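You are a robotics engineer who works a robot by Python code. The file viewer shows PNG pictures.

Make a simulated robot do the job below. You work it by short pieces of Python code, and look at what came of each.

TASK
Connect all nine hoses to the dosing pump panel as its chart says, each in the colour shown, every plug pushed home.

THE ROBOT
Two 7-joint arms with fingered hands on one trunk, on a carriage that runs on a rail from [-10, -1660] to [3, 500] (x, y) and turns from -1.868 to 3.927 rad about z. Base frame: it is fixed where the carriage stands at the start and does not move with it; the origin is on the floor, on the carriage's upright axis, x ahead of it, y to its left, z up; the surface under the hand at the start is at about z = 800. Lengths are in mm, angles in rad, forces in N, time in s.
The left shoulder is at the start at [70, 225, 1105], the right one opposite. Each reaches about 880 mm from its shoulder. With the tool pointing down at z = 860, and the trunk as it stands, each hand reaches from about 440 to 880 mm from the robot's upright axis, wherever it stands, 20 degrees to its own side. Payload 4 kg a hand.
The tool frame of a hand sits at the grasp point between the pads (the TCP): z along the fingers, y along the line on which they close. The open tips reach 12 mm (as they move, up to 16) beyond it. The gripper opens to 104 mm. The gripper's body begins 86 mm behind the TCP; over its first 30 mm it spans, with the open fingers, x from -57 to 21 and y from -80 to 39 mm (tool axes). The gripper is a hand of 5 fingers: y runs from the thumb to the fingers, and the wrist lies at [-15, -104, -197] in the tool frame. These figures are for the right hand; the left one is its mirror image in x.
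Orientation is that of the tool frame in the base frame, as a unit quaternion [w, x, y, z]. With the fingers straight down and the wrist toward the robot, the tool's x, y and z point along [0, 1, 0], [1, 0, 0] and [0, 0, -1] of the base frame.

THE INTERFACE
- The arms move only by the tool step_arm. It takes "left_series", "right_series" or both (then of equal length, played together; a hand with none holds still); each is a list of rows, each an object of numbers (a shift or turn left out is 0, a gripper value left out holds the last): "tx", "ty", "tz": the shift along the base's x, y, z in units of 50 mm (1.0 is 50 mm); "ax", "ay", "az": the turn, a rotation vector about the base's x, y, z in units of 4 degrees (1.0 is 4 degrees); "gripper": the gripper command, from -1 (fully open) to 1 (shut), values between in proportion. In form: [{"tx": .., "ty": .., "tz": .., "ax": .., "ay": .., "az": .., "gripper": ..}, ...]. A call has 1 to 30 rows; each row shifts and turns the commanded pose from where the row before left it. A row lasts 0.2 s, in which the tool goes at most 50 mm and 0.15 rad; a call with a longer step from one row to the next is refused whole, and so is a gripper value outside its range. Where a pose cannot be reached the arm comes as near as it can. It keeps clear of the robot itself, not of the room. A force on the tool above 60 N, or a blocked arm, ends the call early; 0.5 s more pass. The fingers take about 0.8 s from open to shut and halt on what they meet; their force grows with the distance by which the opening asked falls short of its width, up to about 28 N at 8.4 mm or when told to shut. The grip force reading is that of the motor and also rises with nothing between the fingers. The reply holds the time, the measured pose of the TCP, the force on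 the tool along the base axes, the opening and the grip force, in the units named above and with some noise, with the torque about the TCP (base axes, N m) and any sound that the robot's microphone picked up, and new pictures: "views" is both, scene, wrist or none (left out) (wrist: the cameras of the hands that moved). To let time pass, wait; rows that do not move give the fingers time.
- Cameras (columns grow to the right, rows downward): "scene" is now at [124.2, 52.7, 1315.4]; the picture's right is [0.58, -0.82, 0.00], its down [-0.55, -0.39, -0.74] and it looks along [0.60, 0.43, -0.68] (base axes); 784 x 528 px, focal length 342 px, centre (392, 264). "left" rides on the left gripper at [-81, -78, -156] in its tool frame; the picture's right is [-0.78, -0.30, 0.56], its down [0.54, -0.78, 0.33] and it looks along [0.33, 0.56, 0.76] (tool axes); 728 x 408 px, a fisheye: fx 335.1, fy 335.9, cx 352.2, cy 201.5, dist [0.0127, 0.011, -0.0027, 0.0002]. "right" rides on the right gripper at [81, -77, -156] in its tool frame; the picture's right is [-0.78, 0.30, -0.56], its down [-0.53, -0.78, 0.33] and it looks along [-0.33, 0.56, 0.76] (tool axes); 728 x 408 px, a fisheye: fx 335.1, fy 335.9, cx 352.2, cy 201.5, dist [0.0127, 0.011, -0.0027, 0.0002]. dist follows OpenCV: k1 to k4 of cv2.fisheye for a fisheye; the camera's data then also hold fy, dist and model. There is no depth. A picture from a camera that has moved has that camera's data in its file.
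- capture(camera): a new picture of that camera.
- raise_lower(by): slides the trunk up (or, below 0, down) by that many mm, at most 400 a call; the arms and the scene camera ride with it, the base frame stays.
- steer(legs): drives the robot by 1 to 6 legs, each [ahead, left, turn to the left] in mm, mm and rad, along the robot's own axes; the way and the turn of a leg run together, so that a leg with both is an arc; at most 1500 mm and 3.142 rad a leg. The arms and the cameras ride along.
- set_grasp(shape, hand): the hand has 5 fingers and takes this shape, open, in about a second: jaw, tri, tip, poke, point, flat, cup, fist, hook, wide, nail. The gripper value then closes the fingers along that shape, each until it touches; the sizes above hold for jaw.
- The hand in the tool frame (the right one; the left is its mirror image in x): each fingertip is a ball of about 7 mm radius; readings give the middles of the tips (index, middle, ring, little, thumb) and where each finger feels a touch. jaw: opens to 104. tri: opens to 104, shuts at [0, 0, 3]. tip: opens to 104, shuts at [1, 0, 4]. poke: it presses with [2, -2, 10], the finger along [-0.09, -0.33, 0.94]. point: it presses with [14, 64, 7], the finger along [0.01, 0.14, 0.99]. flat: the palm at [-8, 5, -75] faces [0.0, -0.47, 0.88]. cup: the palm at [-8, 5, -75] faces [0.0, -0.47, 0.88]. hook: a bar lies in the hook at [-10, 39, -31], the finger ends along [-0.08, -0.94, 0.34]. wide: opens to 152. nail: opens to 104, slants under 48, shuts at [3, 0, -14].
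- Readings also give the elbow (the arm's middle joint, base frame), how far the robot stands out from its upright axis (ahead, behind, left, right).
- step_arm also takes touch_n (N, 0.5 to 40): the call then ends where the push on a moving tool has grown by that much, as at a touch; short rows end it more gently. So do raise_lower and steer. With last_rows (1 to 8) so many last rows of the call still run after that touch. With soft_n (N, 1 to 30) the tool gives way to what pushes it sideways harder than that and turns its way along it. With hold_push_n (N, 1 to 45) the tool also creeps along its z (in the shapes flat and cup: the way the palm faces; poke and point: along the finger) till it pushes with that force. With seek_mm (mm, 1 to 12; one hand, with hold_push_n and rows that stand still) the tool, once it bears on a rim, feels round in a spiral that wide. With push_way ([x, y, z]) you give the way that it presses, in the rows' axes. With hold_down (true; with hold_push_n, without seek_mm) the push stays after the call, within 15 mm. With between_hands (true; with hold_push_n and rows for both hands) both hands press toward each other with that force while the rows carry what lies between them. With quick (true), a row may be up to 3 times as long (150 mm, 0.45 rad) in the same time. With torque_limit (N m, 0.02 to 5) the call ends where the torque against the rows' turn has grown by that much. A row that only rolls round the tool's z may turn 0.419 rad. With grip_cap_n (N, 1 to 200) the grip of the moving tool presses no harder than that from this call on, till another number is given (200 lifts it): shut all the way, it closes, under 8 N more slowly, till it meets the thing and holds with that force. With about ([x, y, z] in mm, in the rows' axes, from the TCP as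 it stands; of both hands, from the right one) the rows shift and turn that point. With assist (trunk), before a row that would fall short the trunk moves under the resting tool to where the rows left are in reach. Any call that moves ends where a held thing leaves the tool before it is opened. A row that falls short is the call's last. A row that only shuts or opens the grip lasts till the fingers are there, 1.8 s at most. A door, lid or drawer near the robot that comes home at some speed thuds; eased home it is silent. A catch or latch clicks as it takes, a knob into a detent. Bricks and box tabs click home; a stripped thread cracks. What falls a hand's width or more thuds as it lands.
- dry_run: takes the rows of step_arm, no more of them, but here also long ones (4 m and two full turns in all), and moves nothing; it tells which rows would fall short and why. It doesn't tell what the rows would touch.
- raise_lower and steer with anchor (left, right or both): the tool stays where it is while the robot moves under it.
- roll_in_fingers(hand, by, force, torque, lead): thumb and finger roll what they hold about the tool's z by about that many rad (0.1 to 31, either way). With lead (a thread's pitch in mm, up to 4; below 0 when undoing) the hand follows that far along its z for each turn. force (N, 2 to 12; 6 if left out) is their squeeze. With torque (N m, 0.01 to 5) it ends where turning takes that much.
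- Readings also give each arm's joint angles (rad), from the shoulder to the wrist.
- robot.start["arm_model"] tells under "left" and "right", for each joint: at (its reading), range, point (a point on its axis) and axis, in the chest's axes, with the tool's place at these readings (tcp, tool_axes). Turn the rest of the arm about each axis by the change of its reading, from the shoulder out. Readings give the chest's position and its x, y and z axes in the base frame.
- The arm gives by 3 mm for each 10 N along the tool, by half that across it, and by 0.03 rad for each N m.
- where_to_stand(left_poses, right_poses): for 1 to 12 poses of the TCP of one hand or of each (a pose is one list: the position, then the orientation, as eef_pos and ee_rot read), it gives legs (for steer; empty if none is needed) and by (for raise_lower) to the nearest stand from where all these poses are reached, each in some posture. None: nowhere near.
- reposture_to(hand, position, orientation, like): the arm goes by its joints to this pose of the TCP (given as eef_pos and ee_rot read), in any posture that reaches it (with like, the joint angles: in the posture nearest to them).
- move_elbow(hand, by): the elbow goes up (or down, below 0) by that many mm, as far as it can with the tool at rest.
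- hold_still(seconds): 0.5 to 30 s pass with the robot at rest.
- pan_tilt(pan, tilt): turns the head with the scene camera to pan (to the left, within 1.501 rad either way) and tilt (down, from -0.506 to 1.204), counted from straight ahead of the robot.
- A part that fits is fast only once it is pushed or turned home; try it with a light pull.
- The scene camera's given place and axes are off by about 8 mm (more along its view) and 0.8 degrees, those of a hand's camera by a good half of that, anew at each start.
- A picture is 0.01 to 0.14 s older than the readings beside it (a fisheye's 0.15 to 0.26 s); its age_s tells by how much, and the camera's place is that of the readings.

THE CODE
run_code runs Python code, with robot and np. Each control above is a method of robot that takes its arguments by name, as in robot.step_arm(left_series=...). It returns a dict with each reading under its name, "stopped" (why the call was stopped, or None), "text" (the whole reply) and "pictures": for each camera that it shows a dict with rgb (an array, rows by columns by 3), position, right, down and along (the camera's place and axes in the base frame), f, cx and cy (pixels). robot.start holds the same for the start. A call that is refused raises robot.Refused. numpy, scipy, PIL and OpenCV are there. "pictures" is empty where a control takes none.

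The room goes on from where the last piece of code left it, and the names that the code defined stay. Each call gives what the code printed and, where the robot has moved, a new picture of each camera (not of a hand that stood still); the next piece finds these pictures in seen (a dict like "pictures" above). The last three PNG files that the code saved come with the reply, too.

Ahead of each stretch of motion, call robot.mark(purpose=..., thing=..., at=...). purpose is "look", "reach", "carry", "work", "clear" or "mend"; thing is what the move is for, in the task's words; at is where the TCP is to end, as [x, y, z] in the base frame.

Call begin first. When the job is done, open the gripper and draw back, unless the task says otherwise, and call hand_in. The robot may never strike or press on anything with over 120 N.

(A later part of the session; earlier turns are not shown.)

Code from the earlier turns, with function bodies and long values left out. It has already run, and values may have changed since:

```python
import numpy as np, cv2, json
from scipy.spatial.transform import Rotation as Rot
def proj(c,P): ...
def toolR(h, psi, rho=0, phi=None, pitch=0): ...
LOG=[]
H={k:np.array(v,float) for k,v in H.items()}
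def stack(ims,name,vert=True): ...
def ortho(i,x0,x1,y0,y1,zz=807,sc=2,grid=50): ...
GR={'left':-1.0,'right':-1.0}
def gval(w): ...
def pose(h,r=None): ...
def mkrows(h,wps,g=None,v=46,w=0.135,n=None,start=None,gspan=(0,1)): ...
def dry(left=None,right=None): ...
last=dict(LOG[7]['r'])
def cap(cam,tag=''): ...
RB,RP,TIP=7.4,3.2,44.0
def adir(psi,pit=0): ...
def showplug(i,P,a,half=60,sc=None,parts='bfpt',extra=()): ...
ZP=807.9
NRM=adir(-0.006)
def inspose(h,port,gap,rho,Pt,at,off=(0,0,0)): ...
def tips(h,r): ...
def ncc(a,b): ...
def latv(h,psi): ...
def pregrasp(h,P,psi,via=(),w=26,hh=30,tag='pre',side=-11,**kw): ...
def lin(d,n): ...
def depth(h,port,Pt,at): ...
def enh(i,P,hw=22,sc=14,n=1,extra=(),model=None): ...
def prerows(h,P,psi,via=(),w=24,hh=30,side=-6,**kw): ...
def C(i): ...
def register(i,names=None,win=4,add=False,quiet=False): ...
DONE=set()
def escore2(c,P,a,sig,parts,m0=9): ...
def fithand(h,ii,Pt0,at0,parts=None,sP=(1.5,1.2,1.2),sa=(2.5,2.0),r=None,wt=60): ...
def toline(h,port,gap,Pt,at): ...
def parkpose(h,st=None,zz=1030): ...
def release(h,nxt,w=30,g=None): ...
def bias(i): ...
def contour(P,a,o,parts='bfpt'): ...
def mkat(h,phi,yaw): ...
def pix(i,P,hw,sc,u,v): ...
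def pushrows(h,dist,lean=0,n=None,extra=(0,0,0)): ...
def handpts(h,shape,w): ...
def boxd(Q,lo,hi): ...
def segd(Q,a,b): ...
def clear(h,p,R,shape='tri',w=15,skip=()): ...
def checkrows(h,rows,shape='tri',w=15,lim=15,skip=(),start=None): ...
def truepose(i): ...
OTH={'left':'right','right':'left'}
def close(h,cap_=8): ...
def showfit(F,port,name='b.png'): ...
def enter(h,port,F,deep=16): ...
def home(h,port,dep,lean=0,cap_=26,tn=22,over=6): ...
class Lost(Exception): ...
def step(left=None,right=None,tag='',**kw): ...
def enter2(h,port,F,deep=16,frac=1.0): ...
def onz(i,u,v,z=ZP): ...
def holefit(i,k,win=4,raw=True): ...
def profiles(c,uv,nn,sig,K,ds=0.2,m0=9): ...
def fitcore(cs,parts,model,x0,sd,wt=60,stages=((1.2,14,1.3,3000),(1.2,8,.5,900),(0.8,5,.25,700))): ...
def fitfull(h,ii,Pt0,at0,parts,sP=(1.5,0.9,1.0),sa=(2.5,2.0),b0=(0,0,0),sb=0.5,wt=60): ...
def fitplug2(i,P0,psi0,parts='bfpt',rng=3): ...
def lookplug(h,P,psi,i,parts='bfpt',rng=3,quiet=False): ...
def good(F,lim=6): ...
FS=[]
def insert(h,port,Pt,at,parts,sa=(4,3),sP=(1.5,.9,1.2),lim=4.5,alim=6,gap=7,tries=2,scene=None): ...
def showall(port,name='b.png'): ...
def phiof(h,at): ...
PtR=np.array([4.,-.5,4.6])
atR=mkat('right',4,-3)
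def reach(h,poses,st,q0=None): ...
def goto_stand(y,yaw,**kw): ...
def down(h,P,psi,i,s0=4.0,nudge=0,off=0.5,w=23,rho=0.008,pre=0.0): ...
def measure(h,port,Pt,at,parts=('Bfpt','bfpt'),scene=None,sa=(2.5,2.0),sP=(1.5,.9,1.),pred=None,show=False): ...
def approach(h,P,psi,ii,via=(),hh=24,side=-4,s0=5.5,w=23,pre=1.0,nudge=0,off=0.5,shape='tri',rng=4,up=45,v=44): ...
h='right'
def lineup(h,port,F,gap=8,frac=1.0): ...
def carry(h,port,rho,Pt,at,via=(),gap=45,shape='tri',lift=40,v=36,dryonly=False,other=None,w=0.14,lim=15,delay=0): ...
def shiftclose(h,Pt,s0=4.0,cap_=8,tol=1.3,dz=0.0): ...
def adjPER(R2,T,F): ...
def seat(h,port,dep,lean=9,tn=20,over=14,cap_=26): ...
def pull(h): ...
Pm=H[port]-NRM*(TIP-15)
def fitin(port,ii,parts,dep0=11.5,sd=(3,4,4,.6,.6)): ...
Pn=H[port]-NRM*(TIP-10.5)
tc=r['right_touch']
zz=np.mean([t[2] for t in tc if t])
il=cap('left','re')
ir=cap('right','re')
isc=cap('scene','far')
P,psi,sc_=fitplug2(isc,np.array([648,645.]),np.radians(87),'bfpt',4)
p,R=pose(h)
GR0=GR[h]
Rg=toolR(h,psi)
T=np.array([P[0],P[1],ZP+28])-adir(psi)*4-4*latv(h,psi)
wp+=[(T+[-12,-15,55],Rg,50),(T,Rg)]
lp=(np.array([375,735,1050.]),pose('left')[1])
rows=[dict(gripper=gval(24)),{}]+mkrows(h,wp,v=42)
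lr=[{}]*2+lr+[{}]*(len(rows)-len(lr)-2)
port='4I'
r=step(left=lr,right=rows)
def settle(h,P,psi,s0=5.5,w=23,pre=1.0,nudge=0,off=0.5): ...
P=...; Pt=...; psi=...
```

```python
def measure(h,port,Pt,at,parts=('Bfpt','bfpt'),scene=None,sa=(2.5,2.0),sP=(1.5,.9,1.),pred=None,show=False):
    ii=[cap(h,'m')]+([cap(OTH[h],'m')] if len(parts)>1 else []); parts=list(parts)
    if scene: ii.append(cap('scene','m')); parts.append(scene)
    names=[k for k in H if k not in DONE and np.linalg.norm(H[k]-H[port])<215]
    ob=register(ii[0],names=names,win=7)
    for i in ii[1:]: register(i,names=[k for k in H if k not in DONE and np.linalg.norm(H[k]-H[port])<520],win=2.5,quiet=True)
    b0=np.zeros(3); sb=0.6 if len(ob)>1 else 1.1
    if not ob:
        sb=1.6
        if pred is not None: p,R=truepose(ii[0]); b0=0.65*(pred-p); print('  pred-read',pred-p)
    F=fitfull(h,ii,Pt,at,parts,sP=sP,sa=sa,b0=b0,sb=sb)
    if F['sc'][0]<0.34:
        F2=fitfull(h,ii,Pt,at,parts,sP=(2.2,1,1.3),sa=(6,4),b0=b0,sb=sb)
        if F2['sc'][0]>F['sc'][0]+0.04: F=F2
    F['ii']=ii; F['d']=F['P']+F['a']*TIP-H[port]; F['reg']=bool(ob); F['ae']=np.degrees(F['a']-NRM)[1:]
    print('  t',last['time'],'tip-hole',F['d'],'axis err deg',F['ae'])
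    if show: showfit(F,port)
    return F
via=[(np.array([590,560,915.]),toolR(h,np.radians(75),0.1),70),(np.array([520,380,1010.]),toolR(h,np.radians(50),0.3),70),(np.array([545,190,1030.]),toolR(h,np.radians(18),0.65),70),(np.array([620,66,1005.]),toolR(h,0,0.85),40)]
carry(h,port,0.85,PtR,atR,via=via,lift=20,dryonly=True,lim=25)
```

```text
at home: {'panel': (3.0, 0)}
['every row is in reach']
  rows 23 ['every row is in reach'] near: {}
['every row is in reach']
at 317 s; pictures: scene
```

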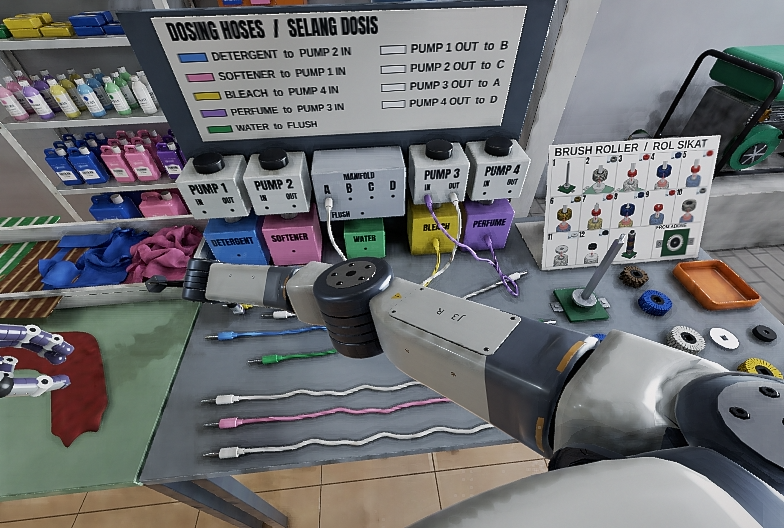

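```python
tc,Pt,at=shiftclose(h,Pt,s0=4.3,dz=0.8); print(tc)
dep=None; FS.clear()
try:
    assert tc and tc[0] and tc[1] and tc[4]
    Pt=np.array([Pt[0],-0.5,4.2]); at=mkat(h,3,-1)
    r=carry(h,port,0.85,Pt,at,via=via,lift=20)
    if r is not None and not r['stopped']:
        dep,F=insert(h,port,Pt,at,('Bfpt',),scene='bfpt',sa=(3,2.5),sP=(1.5,.9,.8),gap=8,tries=1,lim=3.5)
finally: showall(port)
```

```text
right t 318.7 p [645.7, 639.5, 812.2] F [0.5, -0.9, 2.7] T [-0.01, -0.03, -0.01] w 10.2 gf 8.2 q [ 1.19 -0.29 -1.62  0.42  0.7  -1.02  1.44] elb [385.1, 351.7, 1104.8] stop: None
    ['right_touch: [[9.4, 5.1, 5.4], [-8.8, 5.6, 4.8], -, -, [0.1, -8.7, 3.5]]', "right joints allow a turn about the tool's z of: [0.0, -0.873]"]
  held [ 3.22 -1.59  4.02] [ 1.   -0.04  0.07] s 3.5 sc 0.37
[[9.4, 5.1, 5.4], [-8.8, 5.6, 4.8], None, None, [0.1, -8.7, 3.5]]
right t 323.7 p [677.3, 56.0, 985.9] F [-0.7, 0.1, 0.3] T [0.05, 0.02, -0.03] w 10.1 gf 8.3 q [ 1.23  1.31 -1.24  1.38  1.66 -1.45  2.02] elb [349.7, -127.6, 1199.2] stop: None
    ['right_touch: [[7.9, 4.3, 4.4], [-8.5, 6.4, 4.9], -, -, [-0.4, -8.9, 5.0]]', "right joints allow a turn about the tool's z of: [1.047, -1.222]"]
  reg 177 right ['4I', '4O'] shift [-1.1   0.12 -1.07] rot [-0.04  0.42 -0.14] rms 0.08
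  fit [ 2.92  0.85  4.   -2.2   1.07 -0.18 -0.12 -0.12] sc [0.19 0.35]
  fit [ 1.54 -3.08  4.52 -5.98 -5.65  0.15 -0.42  0.39] sc [0.4  0.31]
  t 323.7 tip-hole [-47.42  -2.45   5.21] axis err deg [-3.64  9.64]
right t 325.1 p [715.2, 57.0, 990.8] F [-0.7, 0.4, -1.4] T [-0.01, 0.02, 0.01] w 10.1 gf 7.7 q [ 1.34  1.04 -1.24  0.91  1.63 -1.71  1.79] elb [410.6, -66.7, 1195.6] stop: None
    ['right_touch: [[8.3, 5.4, 4.3], [-9.3, 5.8, 4.8], -, -, [0.0, -9.0, 3.6]]', "right joints allow a turn about the tool's z of: [0.349, -2.793]"]
  no holes in 179
  pred-read [ 0.24 -1.74 -3.11]
  fit [ 0.48 -2.63  3.67 -9.7  -4.36  1.35 -0.08 -1.32] sc [0.23 0.34]
  fit [ 0.52 -2.87  3.32 -9.81 -3.98  1.18  0.02 -1.31] sc [0.21 0.34]
  t 325.1 tip-hole [-8.02 -2.24  3.28] axis err deg [-3.92  1.43]
right t 326.9 p [722.1, 57.6, 989.0] F [-1.4, -0.3, 0.6] T [0.0, -0.01, 0.02] w 9.6 gf 7.4 q [ 1.37  0.95 -1.25  0.74  1.59 -1.75  1.64] elb [432.9, -38.5, 1194.0] stop: stopped in row 7 (right hand): the force on the tool changed by as much as was asked; the commanded pose now lies on the row's line, as far along as the tool got
    ['right_touch: [[7.8, 5.1, 5.2], [-9.4, 5.8, 5.7], -, -, [-0.8, -8.6, 3.2]]', "right joints allow a turn about the tool's z of: [0.175, -2.443]", "stopped in row 7 (right hand): the force on the tool changed by as much as was asked; the commanded pose now lies on the row's line, as far along as the tool got"]
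  depth -1.3
right t 327.6 p [717.1, 56.4, 988.9] F [0.3, 0.3, -0.5] T [0.0, 0.01, 0.02] w 9.7 gf 7.8 q [ 1.36  0.99 -1.24  0.81  1.6  -1.75  1.68] elb [422.3, -47.5, 1190.8] stop: None
    ['right_touch: [[8.2, 5.0, 4.7], [-8.9, 5.5, 5.3], -, -, [-0.7, -8.5, 3.9]]', "right joints allow a turn about the tool's z of: [0.349, -2.618]"]
  no holes in 181
  fit [ -1.43  -2.67   3.35 -11.11  -2.7    0.75   0.98   0.13] sc [0.09 0.34]
  fit [ -1.59  -2.94   3.37 -11.25  -2.32   0.68   0.87   0.29] sc [0.09 0.34]
  t 327.6 tip-hole [-8.78 -0.51  2.11] axis err deg [-1.82 -0.22]
at 328 s; pictures: scene, right, b.png
```

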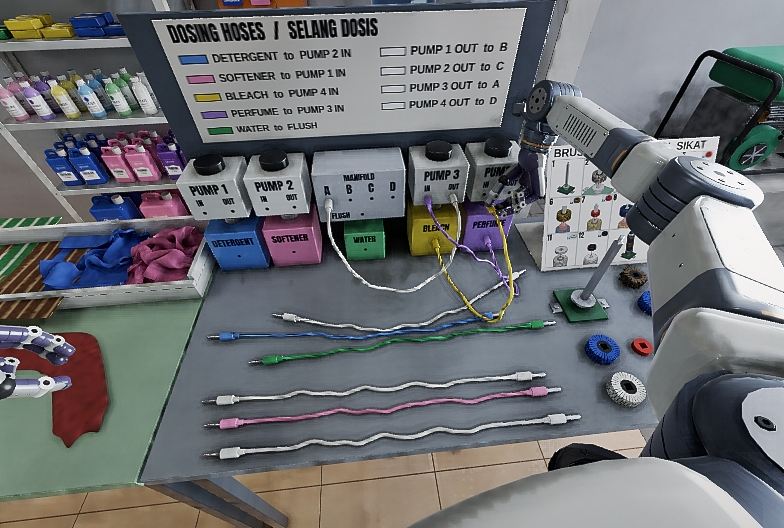

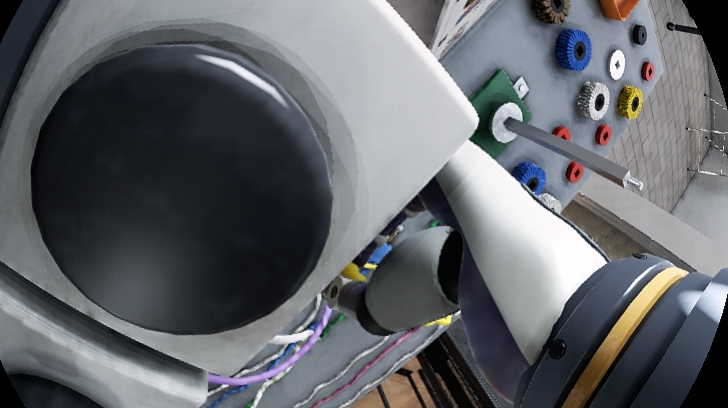

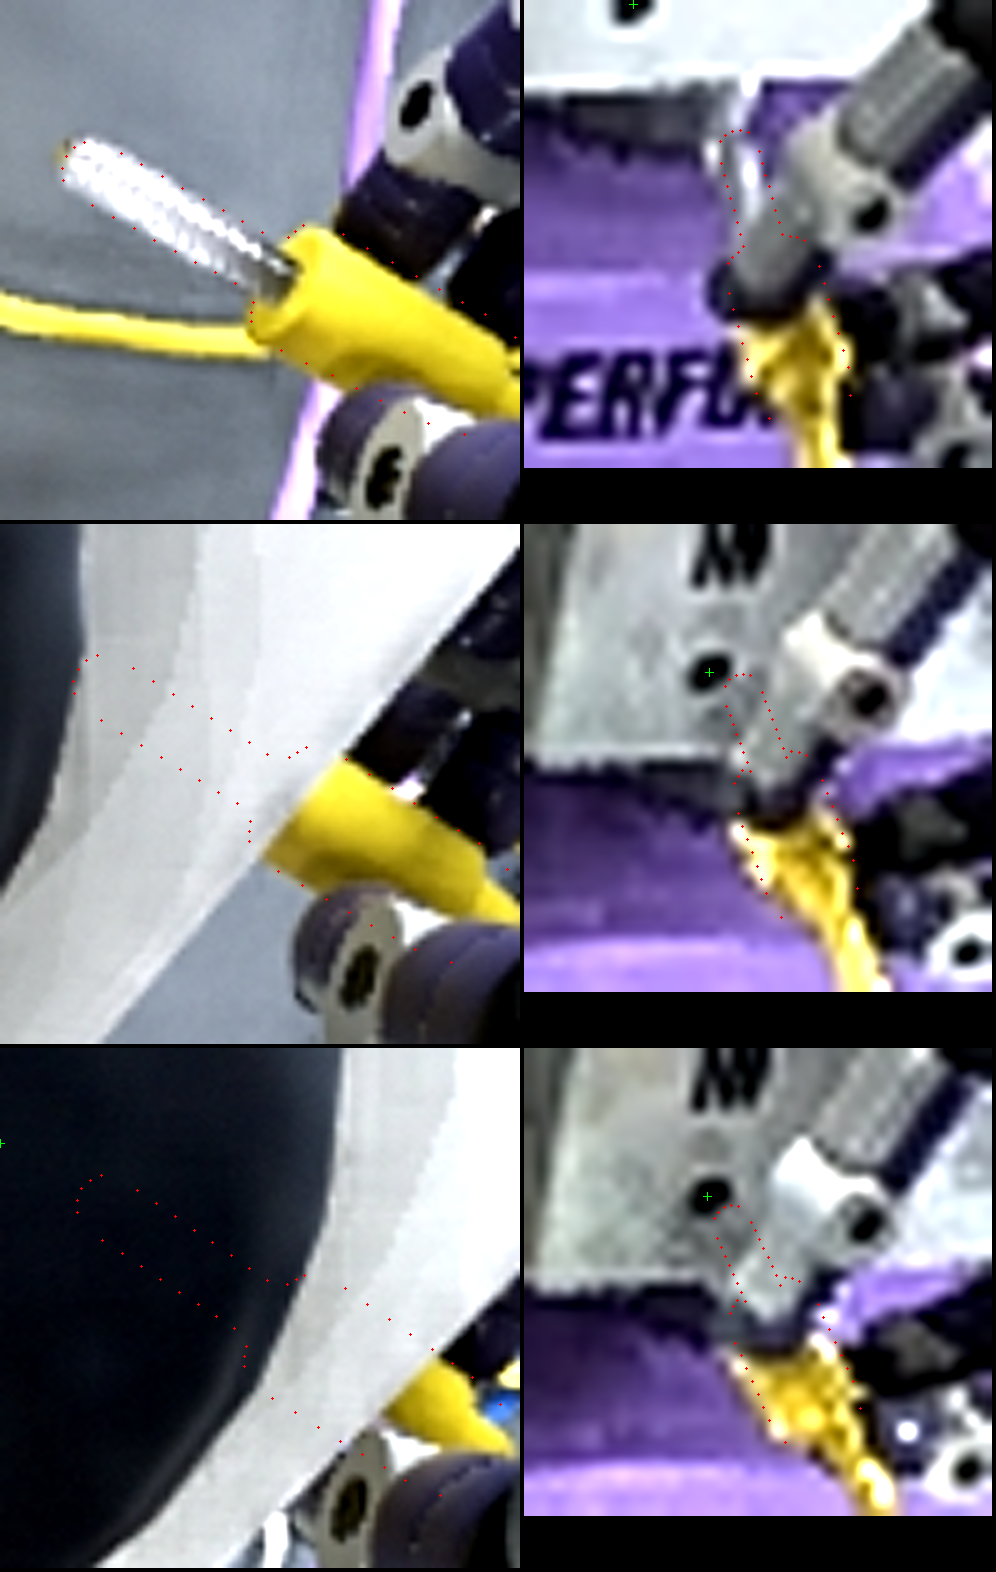

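```python
Pt=np.array([2.3,-2.2,4.2]); at=mkat(h,-1,-3.5)
T,Ri=inspose(h,port,42,0.85,Pt,at); p,R=pose(h)
lr=mkrows('left',[(np.array([460,335,1060.]),pose('left')[1])],v=46); rows=mkrows(h,[(p-NRM*12,R,8),(T,Ri)],n=len(lr),v=20); print(len(lr),len(rows),dry(left=lr,right=rows)['text'][:60])
robot.mark(purpose="mend",thing="yellow hose plug (missed PUMP 4 IN)",at=[float(v) for v in T])
r=step(left=lr,right=rows)
FS.clear(); F=measure(h,port,Pt,at,('Bfpt','bfpt'),scene='r',sa=(3,2.5),sP=(1.5,.8,.7)); FS.append(F); showall(port)
```

```text
11 11 every row is in reach
left fingertips at the last pose, as n
left t 330.4 p [461.5, 335.6, 1060.3] F [0.5, 0.5, 0.9] T [0.01, 0.01, 0.0] w 30.9 gf 0.1 q [ 1.16  0.08 -1.27  2.08  0.48 -1.76  1.97] elb [283.1, 680.6, 1094.0] stop: None
    ['right_touch: [[7.7, 4.8, 4.7], [-8.6, 5.2, 5.0], -, -, [-0.6, -9.2, 4.0]]', "left joints allow a turn about the tool's z of: [3.84, -1.047]", "right joints allow a turn about the tool's z of: [0.873, -1.396]"]
right t 330.4 p [681.9, 55.8, 987.2] F [0.4, -0.1, -1.4] T [0.02, -0.01, 0.0] w 10.2 gf 7.9 q [ 1.24  1.24 -1.2   1.26  1.66 -1.57  1.96] elb [365.3, -112.1, 1194.0] stop: None
    ['right_touch: [[7.7, 4.8, 4.7], [-8.6, 5.2, 5.0], -, -, [-0.6, -9.2, 4.0]]', "left joints allow a turn about the tool's z of: [3.84, -1.047]", "right joints allow a turn about the tool's z of: [0.873, -1.396]"]
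  no holes in 183
  fit [ 0.66 -2.39  3.99 -1.08  2.43  0.78  1.55  1.05] sc [0.36 0.34 0.5 ]
  t 330.4 tip-hole [-41.63  -1.94  -2.73] axis err deg [-4.15 -4.3 ]
at 330 s; pictures: scene, right, left, b.png
```

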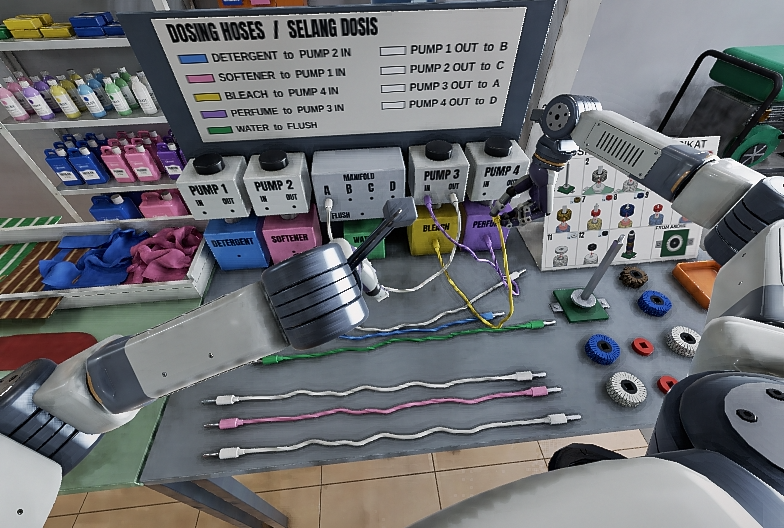

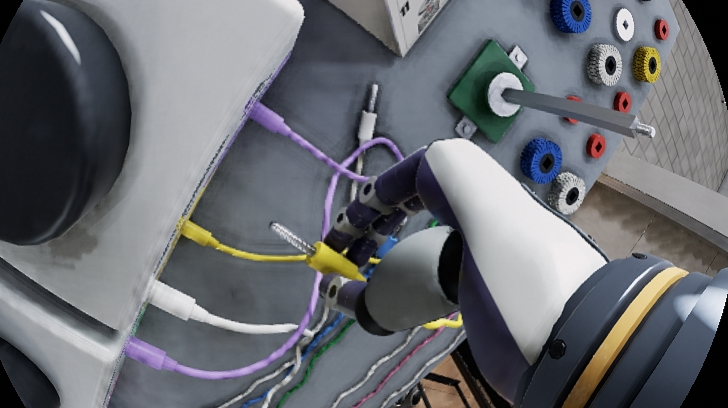

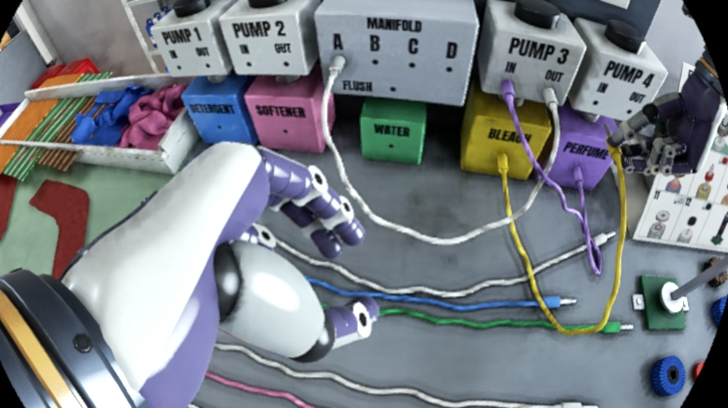

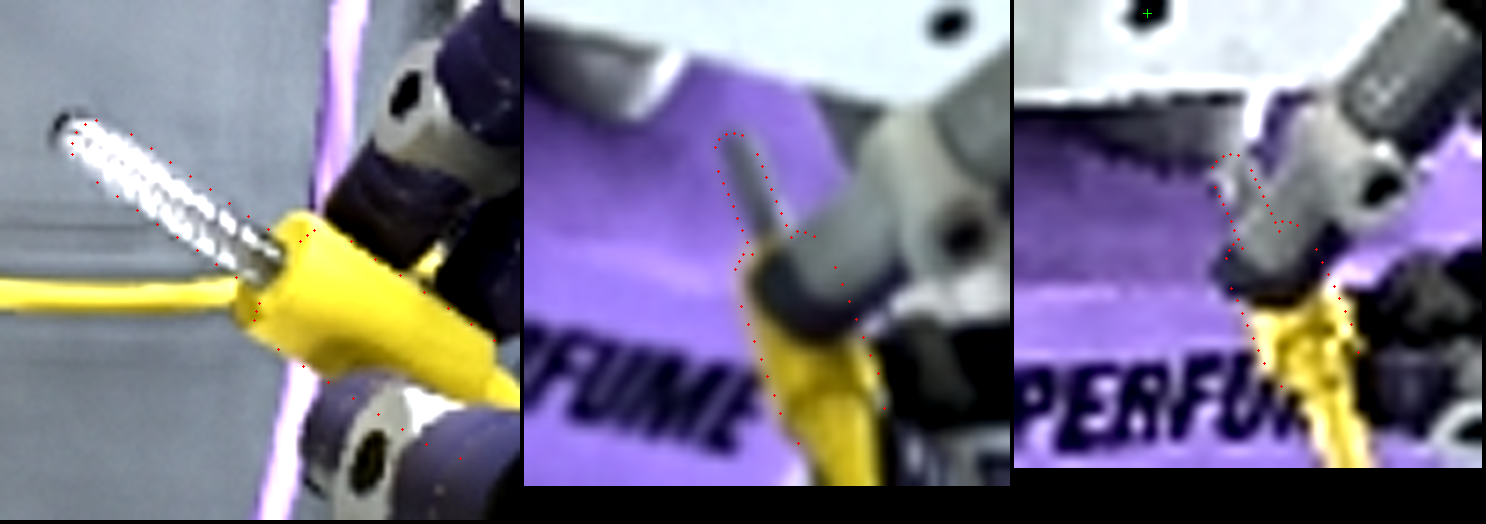

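```python
def vis(c,X):
    o=c['position']; ok=np.ones(len(X),bool)
    for t in np.linspace(0.02,0.98,25):
        Q=o+(X-o)*t; ok&=~((Q[:,0]-0.0066*(Q[:,1]-345)>769.3)&(Q[:,2]<1063)&(Q[:,1]>-29)&(Q[:,1]<722))
    return ok
def fitcore(cs,parts,model,x0,sd,wt=60,stages=((1.2,14,1.3,3000),(1.2,8,.5,900),(0.8,5,.25,700))):
    x=x0.copy(); rng=np.random.default_rng(0); nd=len(x0)
    for sig,K,spread,ns in stages:
        L=[]
        for j,(c,pp) in enumerate(zip(cs,parts)):
            P,a=model(x,j); X,N,W=contour(P,a,c['position'],pp); uv=proj(c,X); nn=proj(c,X+0.5*N)-uv; nn/=np.linalg.norm(nn,axis=1,keepdims=True); s_=(X-P)@a; Xs=[]
            for k in range(nd):
                y=x.copy(); y[k]+=.2; P2,a2=model(y,j); Xs.append(X+(P2-P)+np.outer(s_,a2-a))
            J=((proj(c,np.vstack(Xs)).reshape(nd,-1,2)-uv)*nn).sum(2)/.2; v_=vis(c,X)
            L.append((J,W*v_/W.sum())+profiles(c,uv,nn,sig,K)+((W*v_).sum()/W.sum(),))
        def sc(Y):
            o=[]
            for J,W,M,n,ds,_ in L:
                u=np.clip((Y-x)@J/ds+n,0,2*n-1e-6); k=u.astype(int); fr=u-k; r_=np.arange(len(W)); o.append((M[r_,k]*(1-fr)+M[r_,k+1]*fr)@W)
            return np.array(o)
        f=lambda Y:-wt*sc(Y).sum(0)+0.5*(((Y-x0)/sd)**2).sum(1)
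        Y=x+sd*spread*rng.normal(size=(ns,nd)); Y[0]=x
        for it in range(7):
            v=f(Y); E=Y[np.argsort(v)[:40]]; cov=np.cov(E.T)*1.2+np.diag((sd*.01)**2); best=E[0]
            Y=np.vstack([E[:10],E[rng.integers(0,10,500)]+0.7*rng.normal(size=(500,nd))@np.linalg.cholesky(cov).T])
        s=sc(best[None])[:,0]; fr=np.array([l[-1] for l in L]); s=np.where(fr>0.3,s/np.maximum(fr,.01),0.35); x=best
    return x,s
def refit(F,port,Pt,at,parts,**kw):
    G=fitfull(h,F['ii'],Pt,at,parts,**kw); G['ii']=F['ii']; G['d']=G['P']+G['a']*TIP-H[port]; G['ae']=np.degrees(G['a']-NRM)[1:]; print('  tip-hole',G['d'],G['ae']); return G
F=refit(F,port,np.array([3.2,-2.1,4.2]),mkat(h,-1,1),['Bfpt','bfpt','r'],sP=(.5,.6,.7),sa=(3,2.5),sb=1.6); FS[:]=[F]
T=lineup(h,port,F,gap=9); F=measure(h,port,F['Pt'],F['at'],('bfpt','bfpt'),scene='r',pred=T,sa=(1.0,1.0),sP=(.4,.4,.5)); FS.append(F); showall(port)
```

```text
fit [ 3.61 -1.88  4.53 -1.22  1.97 -0.83  1.24  1.21] sc [0.38 0.31 0.51]
  tip-hole [-40.3   -2.14  -3.14] [-3.95 -3.86]
right t 331.5 p [712.5, 54.6, 988.3] F [0.1, 0.3, 0.1] T [0.0, 0.0, -0.01] w 12.0 gf 7.3 q [ 1.26  1.16 -1.19  1.13  1.61 -1.55  1.82] elb [387.4, -94.6, 1189.2] stop: None
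    ['right_touch: [[9.2, 6.8, 4.1], [-7.6, 5.7, 5.0], -, -, [0.9, -9.9, 3.6]]', "right joints allow a turn about the tool's z of: [0.698, -2.793]"]
  no holes in 186
  pred-read [-0.14  1.35  0.05]
  fit [ 3.85 -2.37  4.88 -1.33  1.78  1.96  1.67  2.14] sc [0.38 0.27 0.56]
  t 331.5 tip-hole [-6.68  1.    2.35] axis err deg [0.04 0.13]
at 332 s; pictures: scene, right, b.png
```

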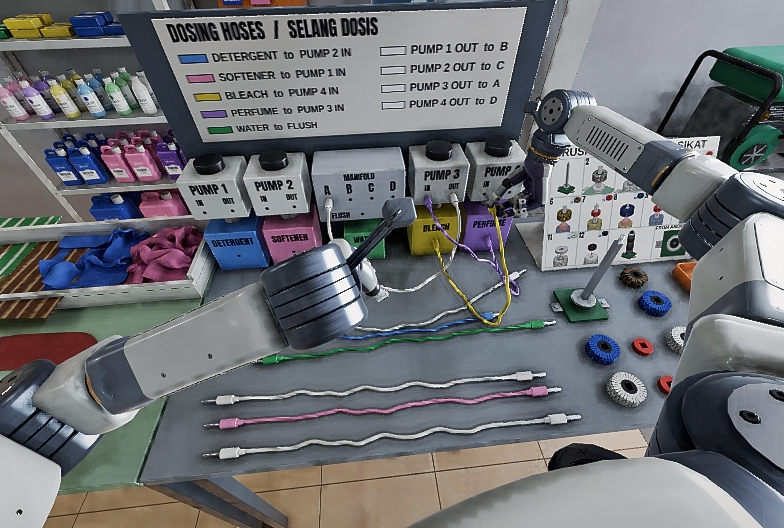

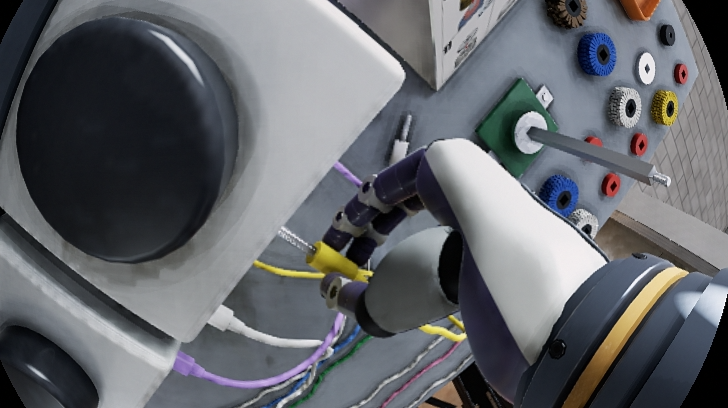

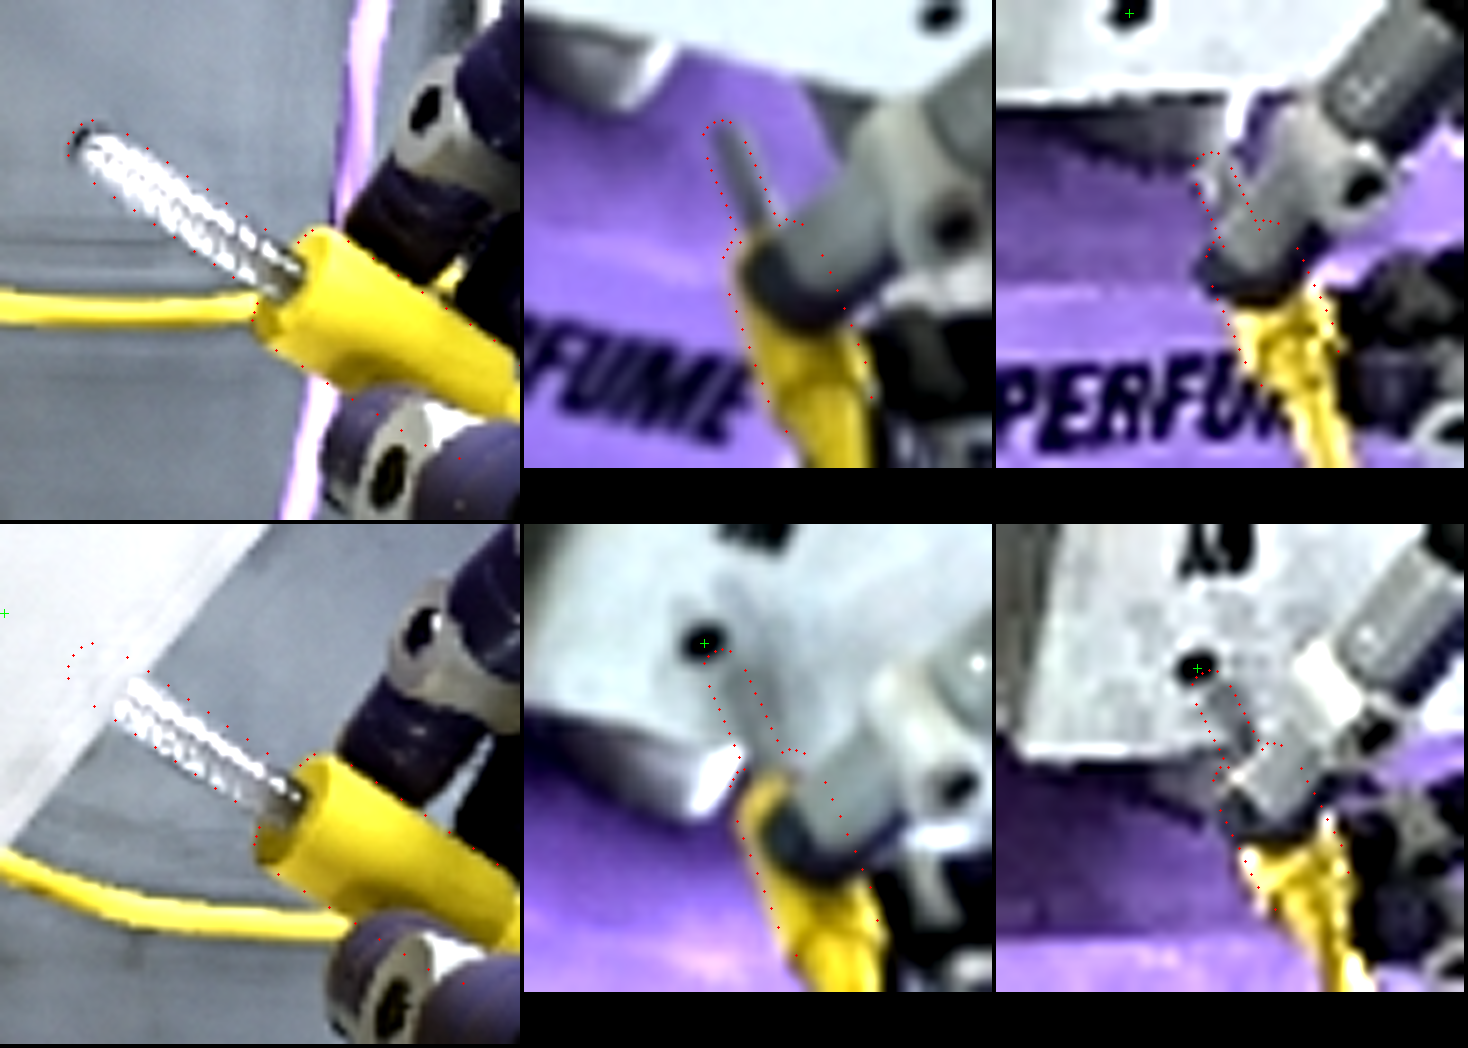

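```python
def seatrows(h,dist,lean=0,n=None,k0=2):
    p,R=pose(h); sg=1 if h=='right' else -1; n=n or int(np.ceil(dist/3.8))
    R2=R@Rot.from_rotvec([0,sg*np.radians(lean),0]).as_matrix(); piv=np.array([0,0,4.0])
    d=NRM*dist+R@piv-R2@piv; rv=np.degrees(Rot.from_matrix(R2@R.T).as_rotvec())/4; m=3
    return [dict(tx=float(d[0]/50/n),ty=float(d[1]/50/n),tz=float(d[2]/50/n),**{k:float(v/m*(k0<=i<k0+m)) for k,v in zip(('ax','ay','az'),rv)},gripper=1.0) for i in range(n)]
def seat(h,port,dep,lean=0,tn=19,over=13,cap_=20):
    r=step(**{h:seatrows(h,30-dep+over,lean)},touch_n=tn,grip_cap_n=cap_); sn='snap' in r['text']; print('  SNAP' if sn else '  no snap'); return sn
dep=enter2(h,port,F)
r=step(right=[{},{},{}]) if False else None
il=cap('left','re'); register(il,win=3,quiet=True); isc=cap('scene','re'); register(isc,win=3,quiet=True); Pn=H[port]-NRM*(TIP-11)
stack([enh(il,Pn,28,10,model=(Pn,NRM)),enh(isc,Pn,24,11,model=(Pn,NRM))],'a.png',False)
```

```text
right t 334.0 p [732.4, 54.4, 986.9] F [-0.2, 0.3, 0.8] T [-0.01, -0.02, 0.01] w 12.2 gf 8.4 q [ 1.29  1.09 -1.19  1.    1.59 -1.56  1.76] elb [397.8, -76.2, 1185.8] stop: stopped in row 8 (right hand): the force on the tool changed by as much as was asked; the commanded pose now lies on the row's line, as far along as the tool got
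    ['right_touch: [[8.8, 4.8, 4.3], [-8.0, 6.3, 4.9], -, -, [-0.5, -9.3, 3.9]]', "right joints allow a turn about the tool's z of: [0.524, -2.618]", "stopped in row 8 (right hand): the force on the tool changed by as much as was asked; the commanded pose now lies on the row's line, as far along as the tool got"]
  depth 13.2
at 334 s; pictures: scene, right, a.png
```

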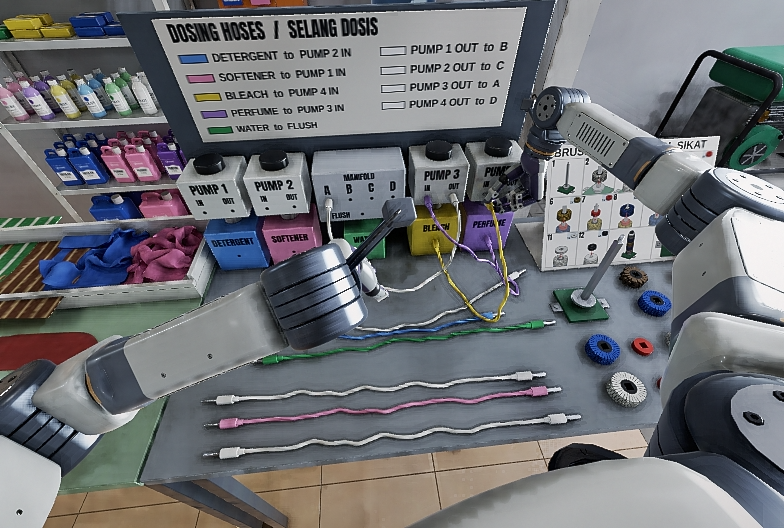

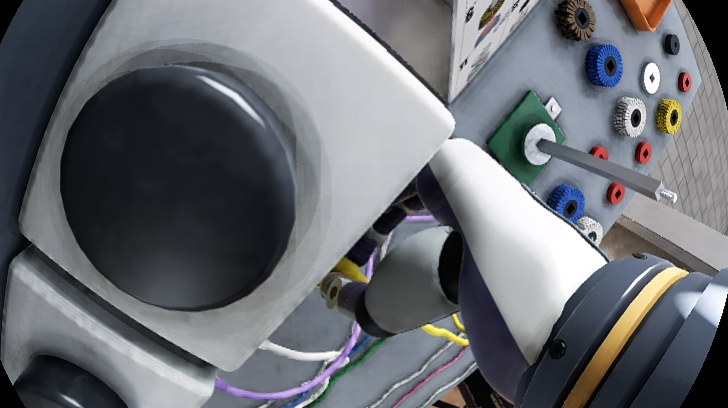

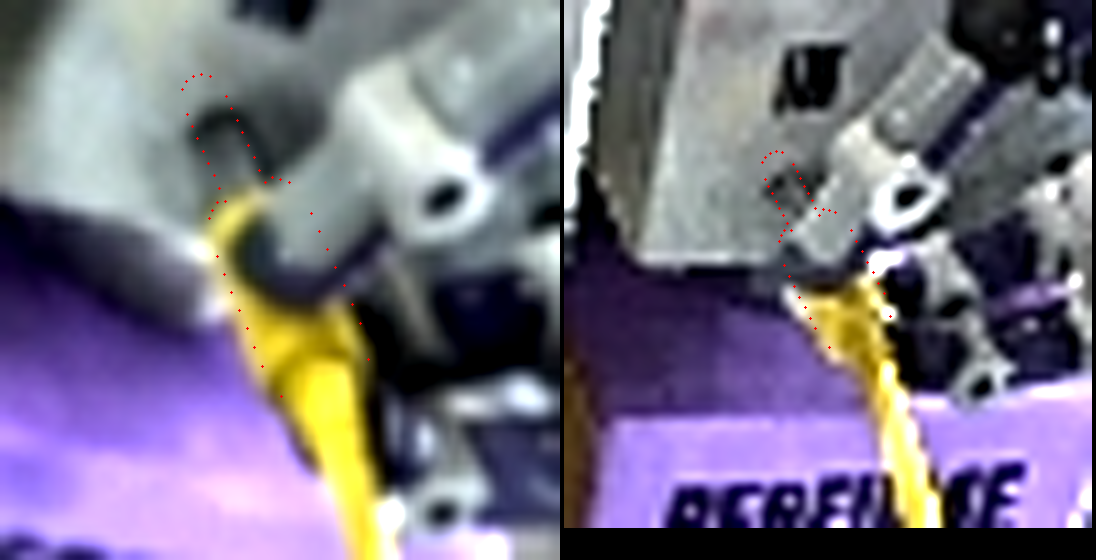

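```python
sn=seat(h,port,dep,lean=8)
if sn: pf=pull(h)
```

```text
right t 336.0 p [753.7, 51.9, 988.3] F [-16.9, -2.3, 3.1] T [0.02, 0.15, -0.09] w 7.5 gf 20.1 q [ 1.27  1.09 -1.17  1.    1.55 -1.46  1.85] elb [404.5, -73.7, 1184.8] stop: None
    ['right_touch: [[9.5, 3.2, 5.4], [-9.3, 4.5, 5.9], -, -, [-6.7, -10.5, 4.1]]', "right joints allow a turn about the tool's z of: [0.524, -2.618]"]
  no snap
at 336 s; pictures: scene, right, left
```

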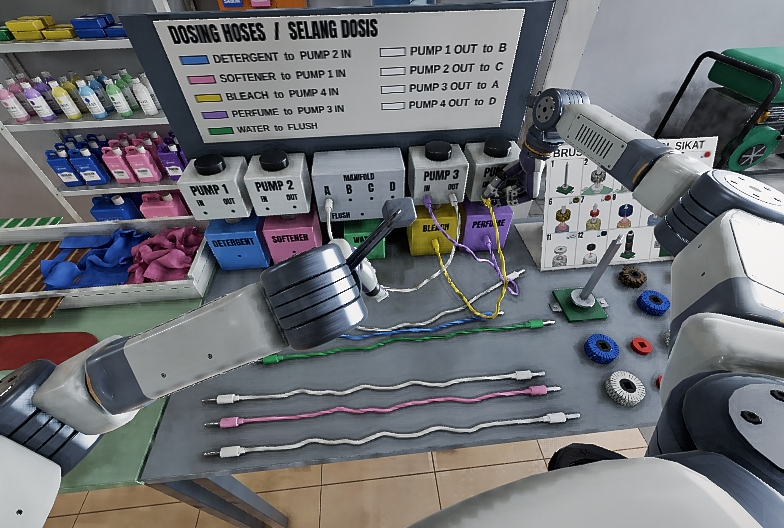

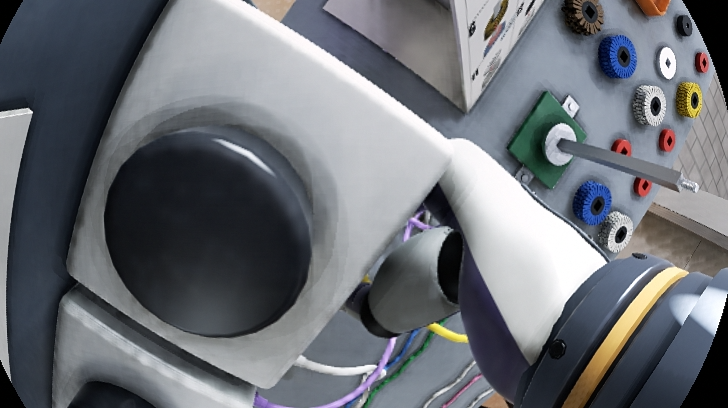

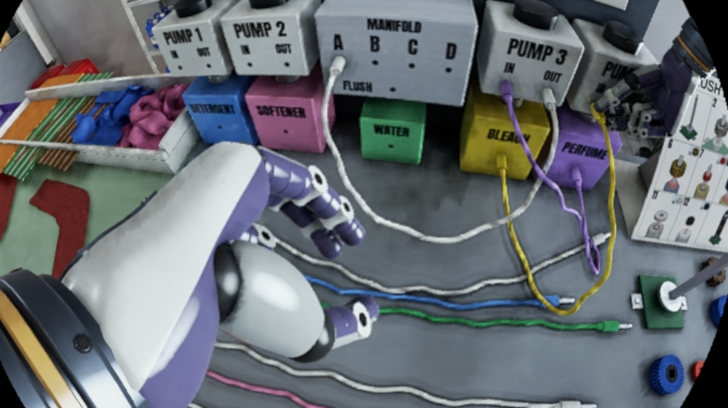

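```python
il=cap('left','re'); register(il,win=3,quiet=True); isc=cap('scene','re'); register(isc,win=3,quiet=True); Pn=H[port]-NRM*(TIP-30)
Pp,ap,x=fitin(port,[il,isc],['r','r'],dep0=26,sd=(3,2,2,.4,.4)); print(last['right_ft_force'],last['right_fingertips'],last['right_touch'])
stack([enh(il,Pn,24,12,n=2,model=(Pn,NRM)),enh(isc,Pn,20,14,n=2,model=(Pn,NRM)),enh(il,H['3O']-NRM*14,24,12,model=(H['3O']-NRM*14,NRM))],'a.png',False)
```

```text
in port: depth,tilt y,z,off [25.25 -0.99 -2.34  0.02  0.21] [0.46 0.54]
[-16.9, -2.3, 3.1] [[9.1, 6.3, 2.7], [-7.7, 9.1, 2.4], [-25.1, -4.1, -64.8], [-37.0, -4.6, -70.7], [-6.9, -13.4, 2.0]] [[9.5, 3.2, 5.4], [-9.3, 4.5, 5.9], None, None, [-6.7, -10.5, 4.1]]
at 336 s; pictures: a.png
```

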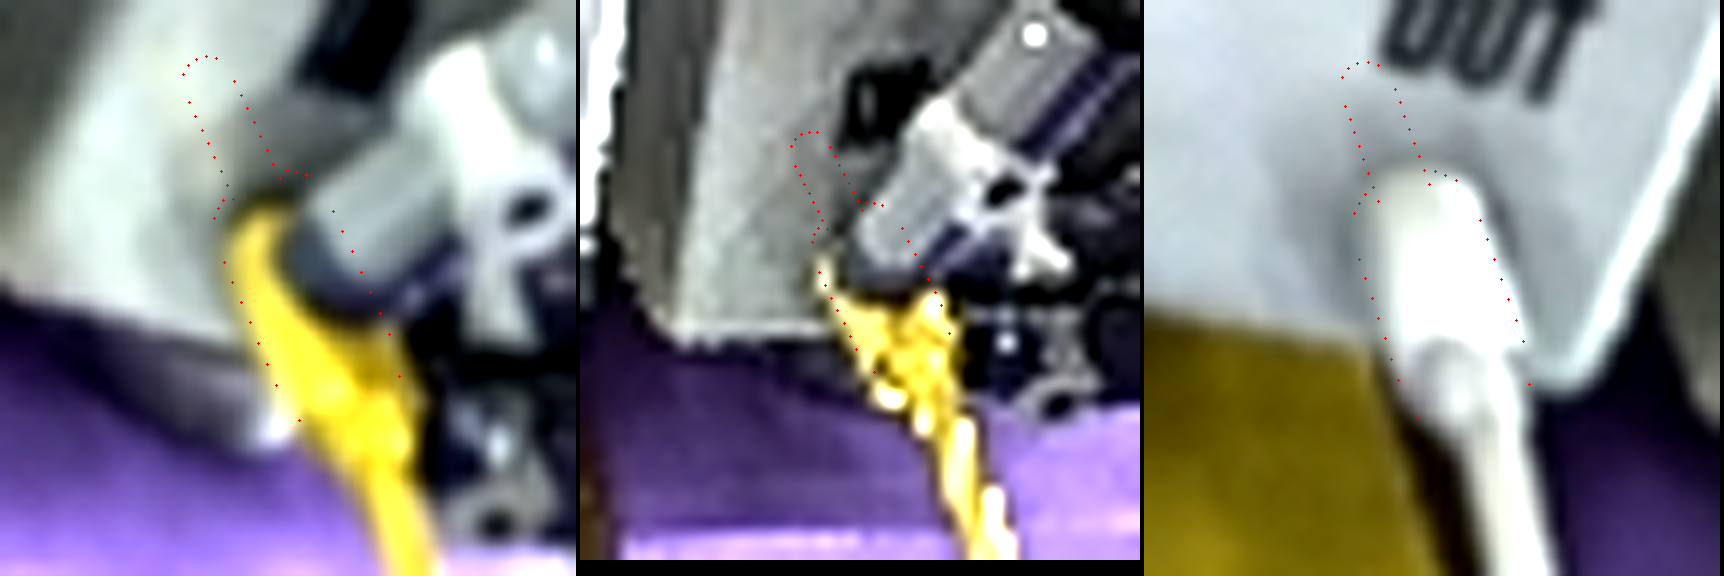

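```python
robot.mark(purpose="work",thing="yellow hose plug into PUMP 4 IN",at=[750.,56.,987.])
r=step(right=lin(-NRM*8,2)+[dict(gripper=gval(22)),{}]); p,R=pose(h)
r=step(right=lin(np.array([743,56.2,987.3])-p,2)+[dict(gripper=1.0)],grip_cap_n=8); tc=r['right_touch']; zz=np.mean([t[2] for t in tc if t]); print('touch z',zz)
il=cap('left','re'); register(il,win=3,quiet=True)
if 2.8<zz<5.0:
    r=step(right=seatrows(h,19,0),touch_n=21,grip_cap_n=24); sn='snap' in r['text']; print(sn,r['right_fingertips'])
    if sn: pf=pull(h)
il2=cap('left','re'); register(il2,win=3,quiet=True)
stack([enh(il,Pn,24,12,model=(Pn,NRM)),enh(il2,Pn,24,12,model=(Pn,NRM))],'a.png',False)
```

```text
right t 337.8 p [753.8, 52.9, 985.9] F [-1.6, -1.6, 0.2] T [0.02, 0.05, -0.03] w 22.1 gf 0.1 q [ 1.26  1.11 -1.17  1.04  1.55 -1.45  1.87] elb [398.1, -80.7, 1183.0] stop: None
    ['left_mean force: [0.01, 0.27, -0.22]', 'right_mean force: [-1.62, -0.22, 0.38]', 'right_touch: [[16.9, 30.8, -8.4], -, -, -, -]', "right joints allow a turn about the tool's z of: [0.524, -1.396]"]
right t 340.1 p [742.8, 57.4, 987.4] F [-0.4, 0.8, -0.3] T [-0.02, -0.02, -0.03] w 10.6 gf 7.7 q [ 1.24  1.14 -1.16  1.11  1.56 -1.44  1.91] elb [387.8, -90.9, 1183.6] stop: None
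    ['right_touch: [[8.2, 7.0, 4.0], [-7.0, 6.0, 3.9], -, -, [-0.1, -7.4, 3.0]]', "right joints allow a turn about the tool's z of: [0.698, -1.222]"]
touch z 3.6333333333333333
right t 341.6 p [754.6, 55.9, 986.4] F [-16.5, 0.1, 2.8] T [-0.04, 0.07, -0.18] w 7.9 gf 24.2 q [ 1.26  1.08 -1.16  1.    1.54 -1.47  1.86] elb [400.0, -76.8, 1182.1] stop: None
    ['right_touch: [[7.6, 6.6, 3.6], [-11.3, 6.2, 2.2], -, -, [-5.2, -8.1, 2.8]]', "right joints allow a turn about the tool's z of: [0.524, -2.618]", 'heard: snap']
True [[8.3, 9.5, 3.2], [-11.1, 9.7, 3.8], [-26.3, -3.6, -66.2], [-36.6, -5.9, -70.9], [-5.3, -13.3, 3.3]]
right t 343.3 p [749.1, 56.7, 986.7] F [-1.5, 1.0, 0.3] T [0.0, 0.03, 0.03] w 7.3 gf 24.1 q [ 1.24  1.12 -1.15  1.07  1.55 -1.45  1.89] elb [393.6, -84.5, 1183.0] stop: None
    ['left_mean force: [0.25, -0.02, 0.39]', 'right_mean force: [1.83, -0.44, 0.85]', 'right_touch: [[6.5, 6.0, 4.5], [-6.1, 5.2, 2.7], -, -, [-0.7, -10.0, 3.2]]', "right joints allow a turn about the tool's z of: [0.698, -1.222]"]
  pull force 1.8
at 343 s; pictures: scene, right, left, a.png
```

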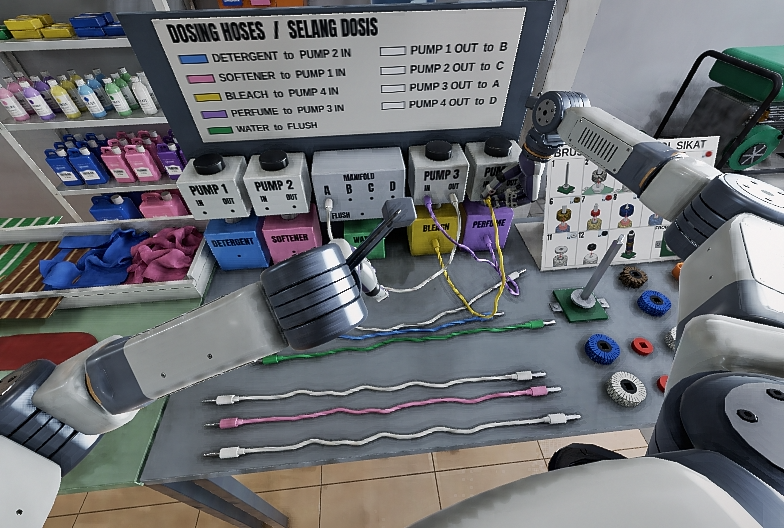

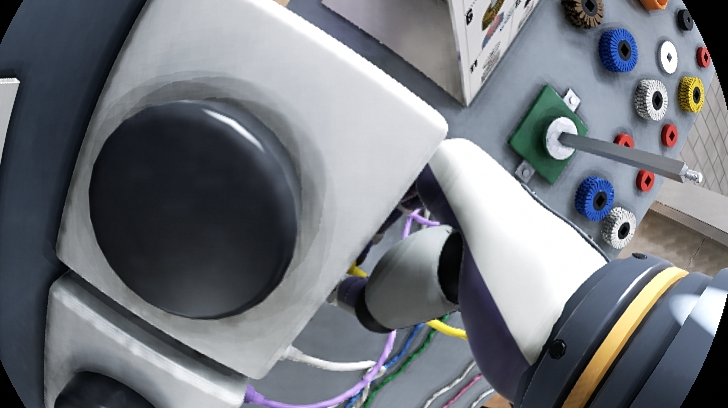

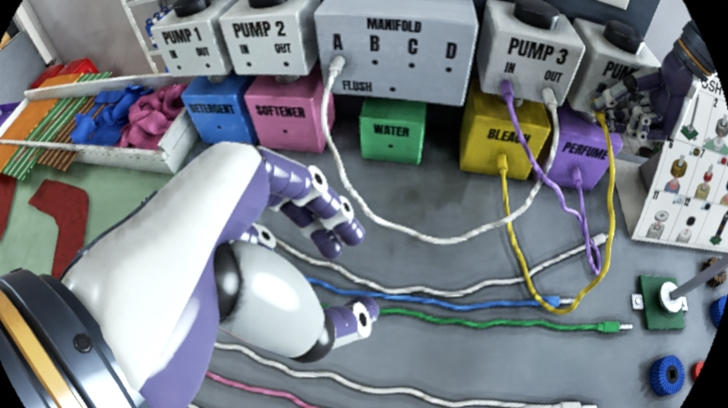

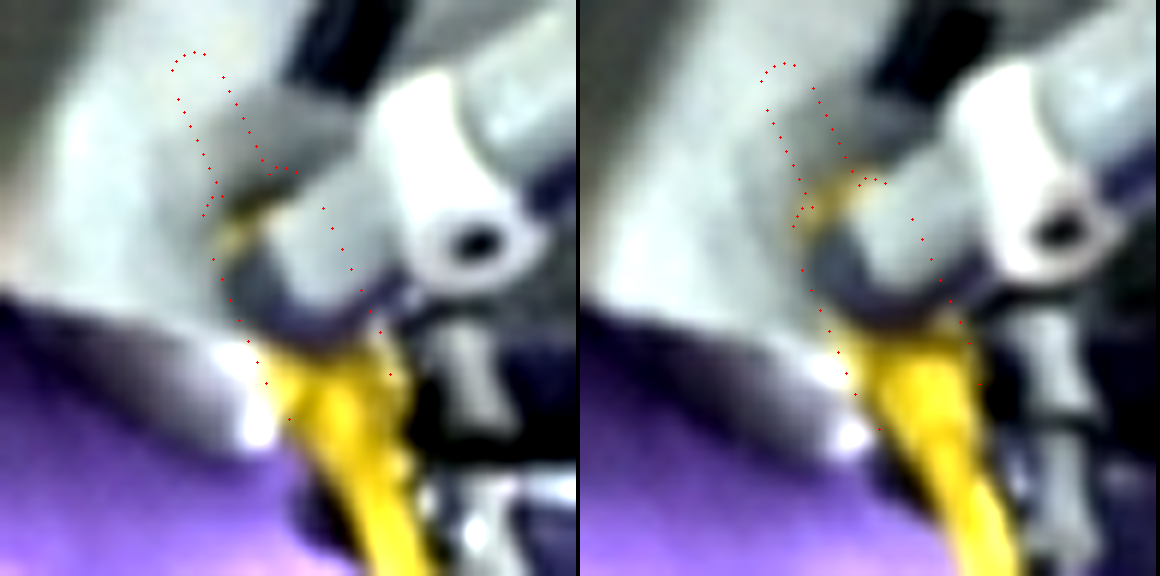

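```python
def pull(h):
    f=-np.array(last[h+'_ft_force'])@NRM
    d=max(f,0)*0.47+7.0
    r=step(**{h:lin(-NRM*d,4)+[{},{}]}); F=np.array(r[h+'_mean force'])@NRM; print('  pull force %.1f'%F); return F
DONE.add('4I')
isc=cap('scene','far'); register(isc,win=3,quiet=True)
stack([ortho(178,480,720,300,740,sc=2.5),ortho(il2,480,720,-80,740,sc=1.7)],'a.png'); print(LOG[178]['cam'],LOG[182]['cam'])
```

```text
scene scene
at 343 s; pictures: a.png
```

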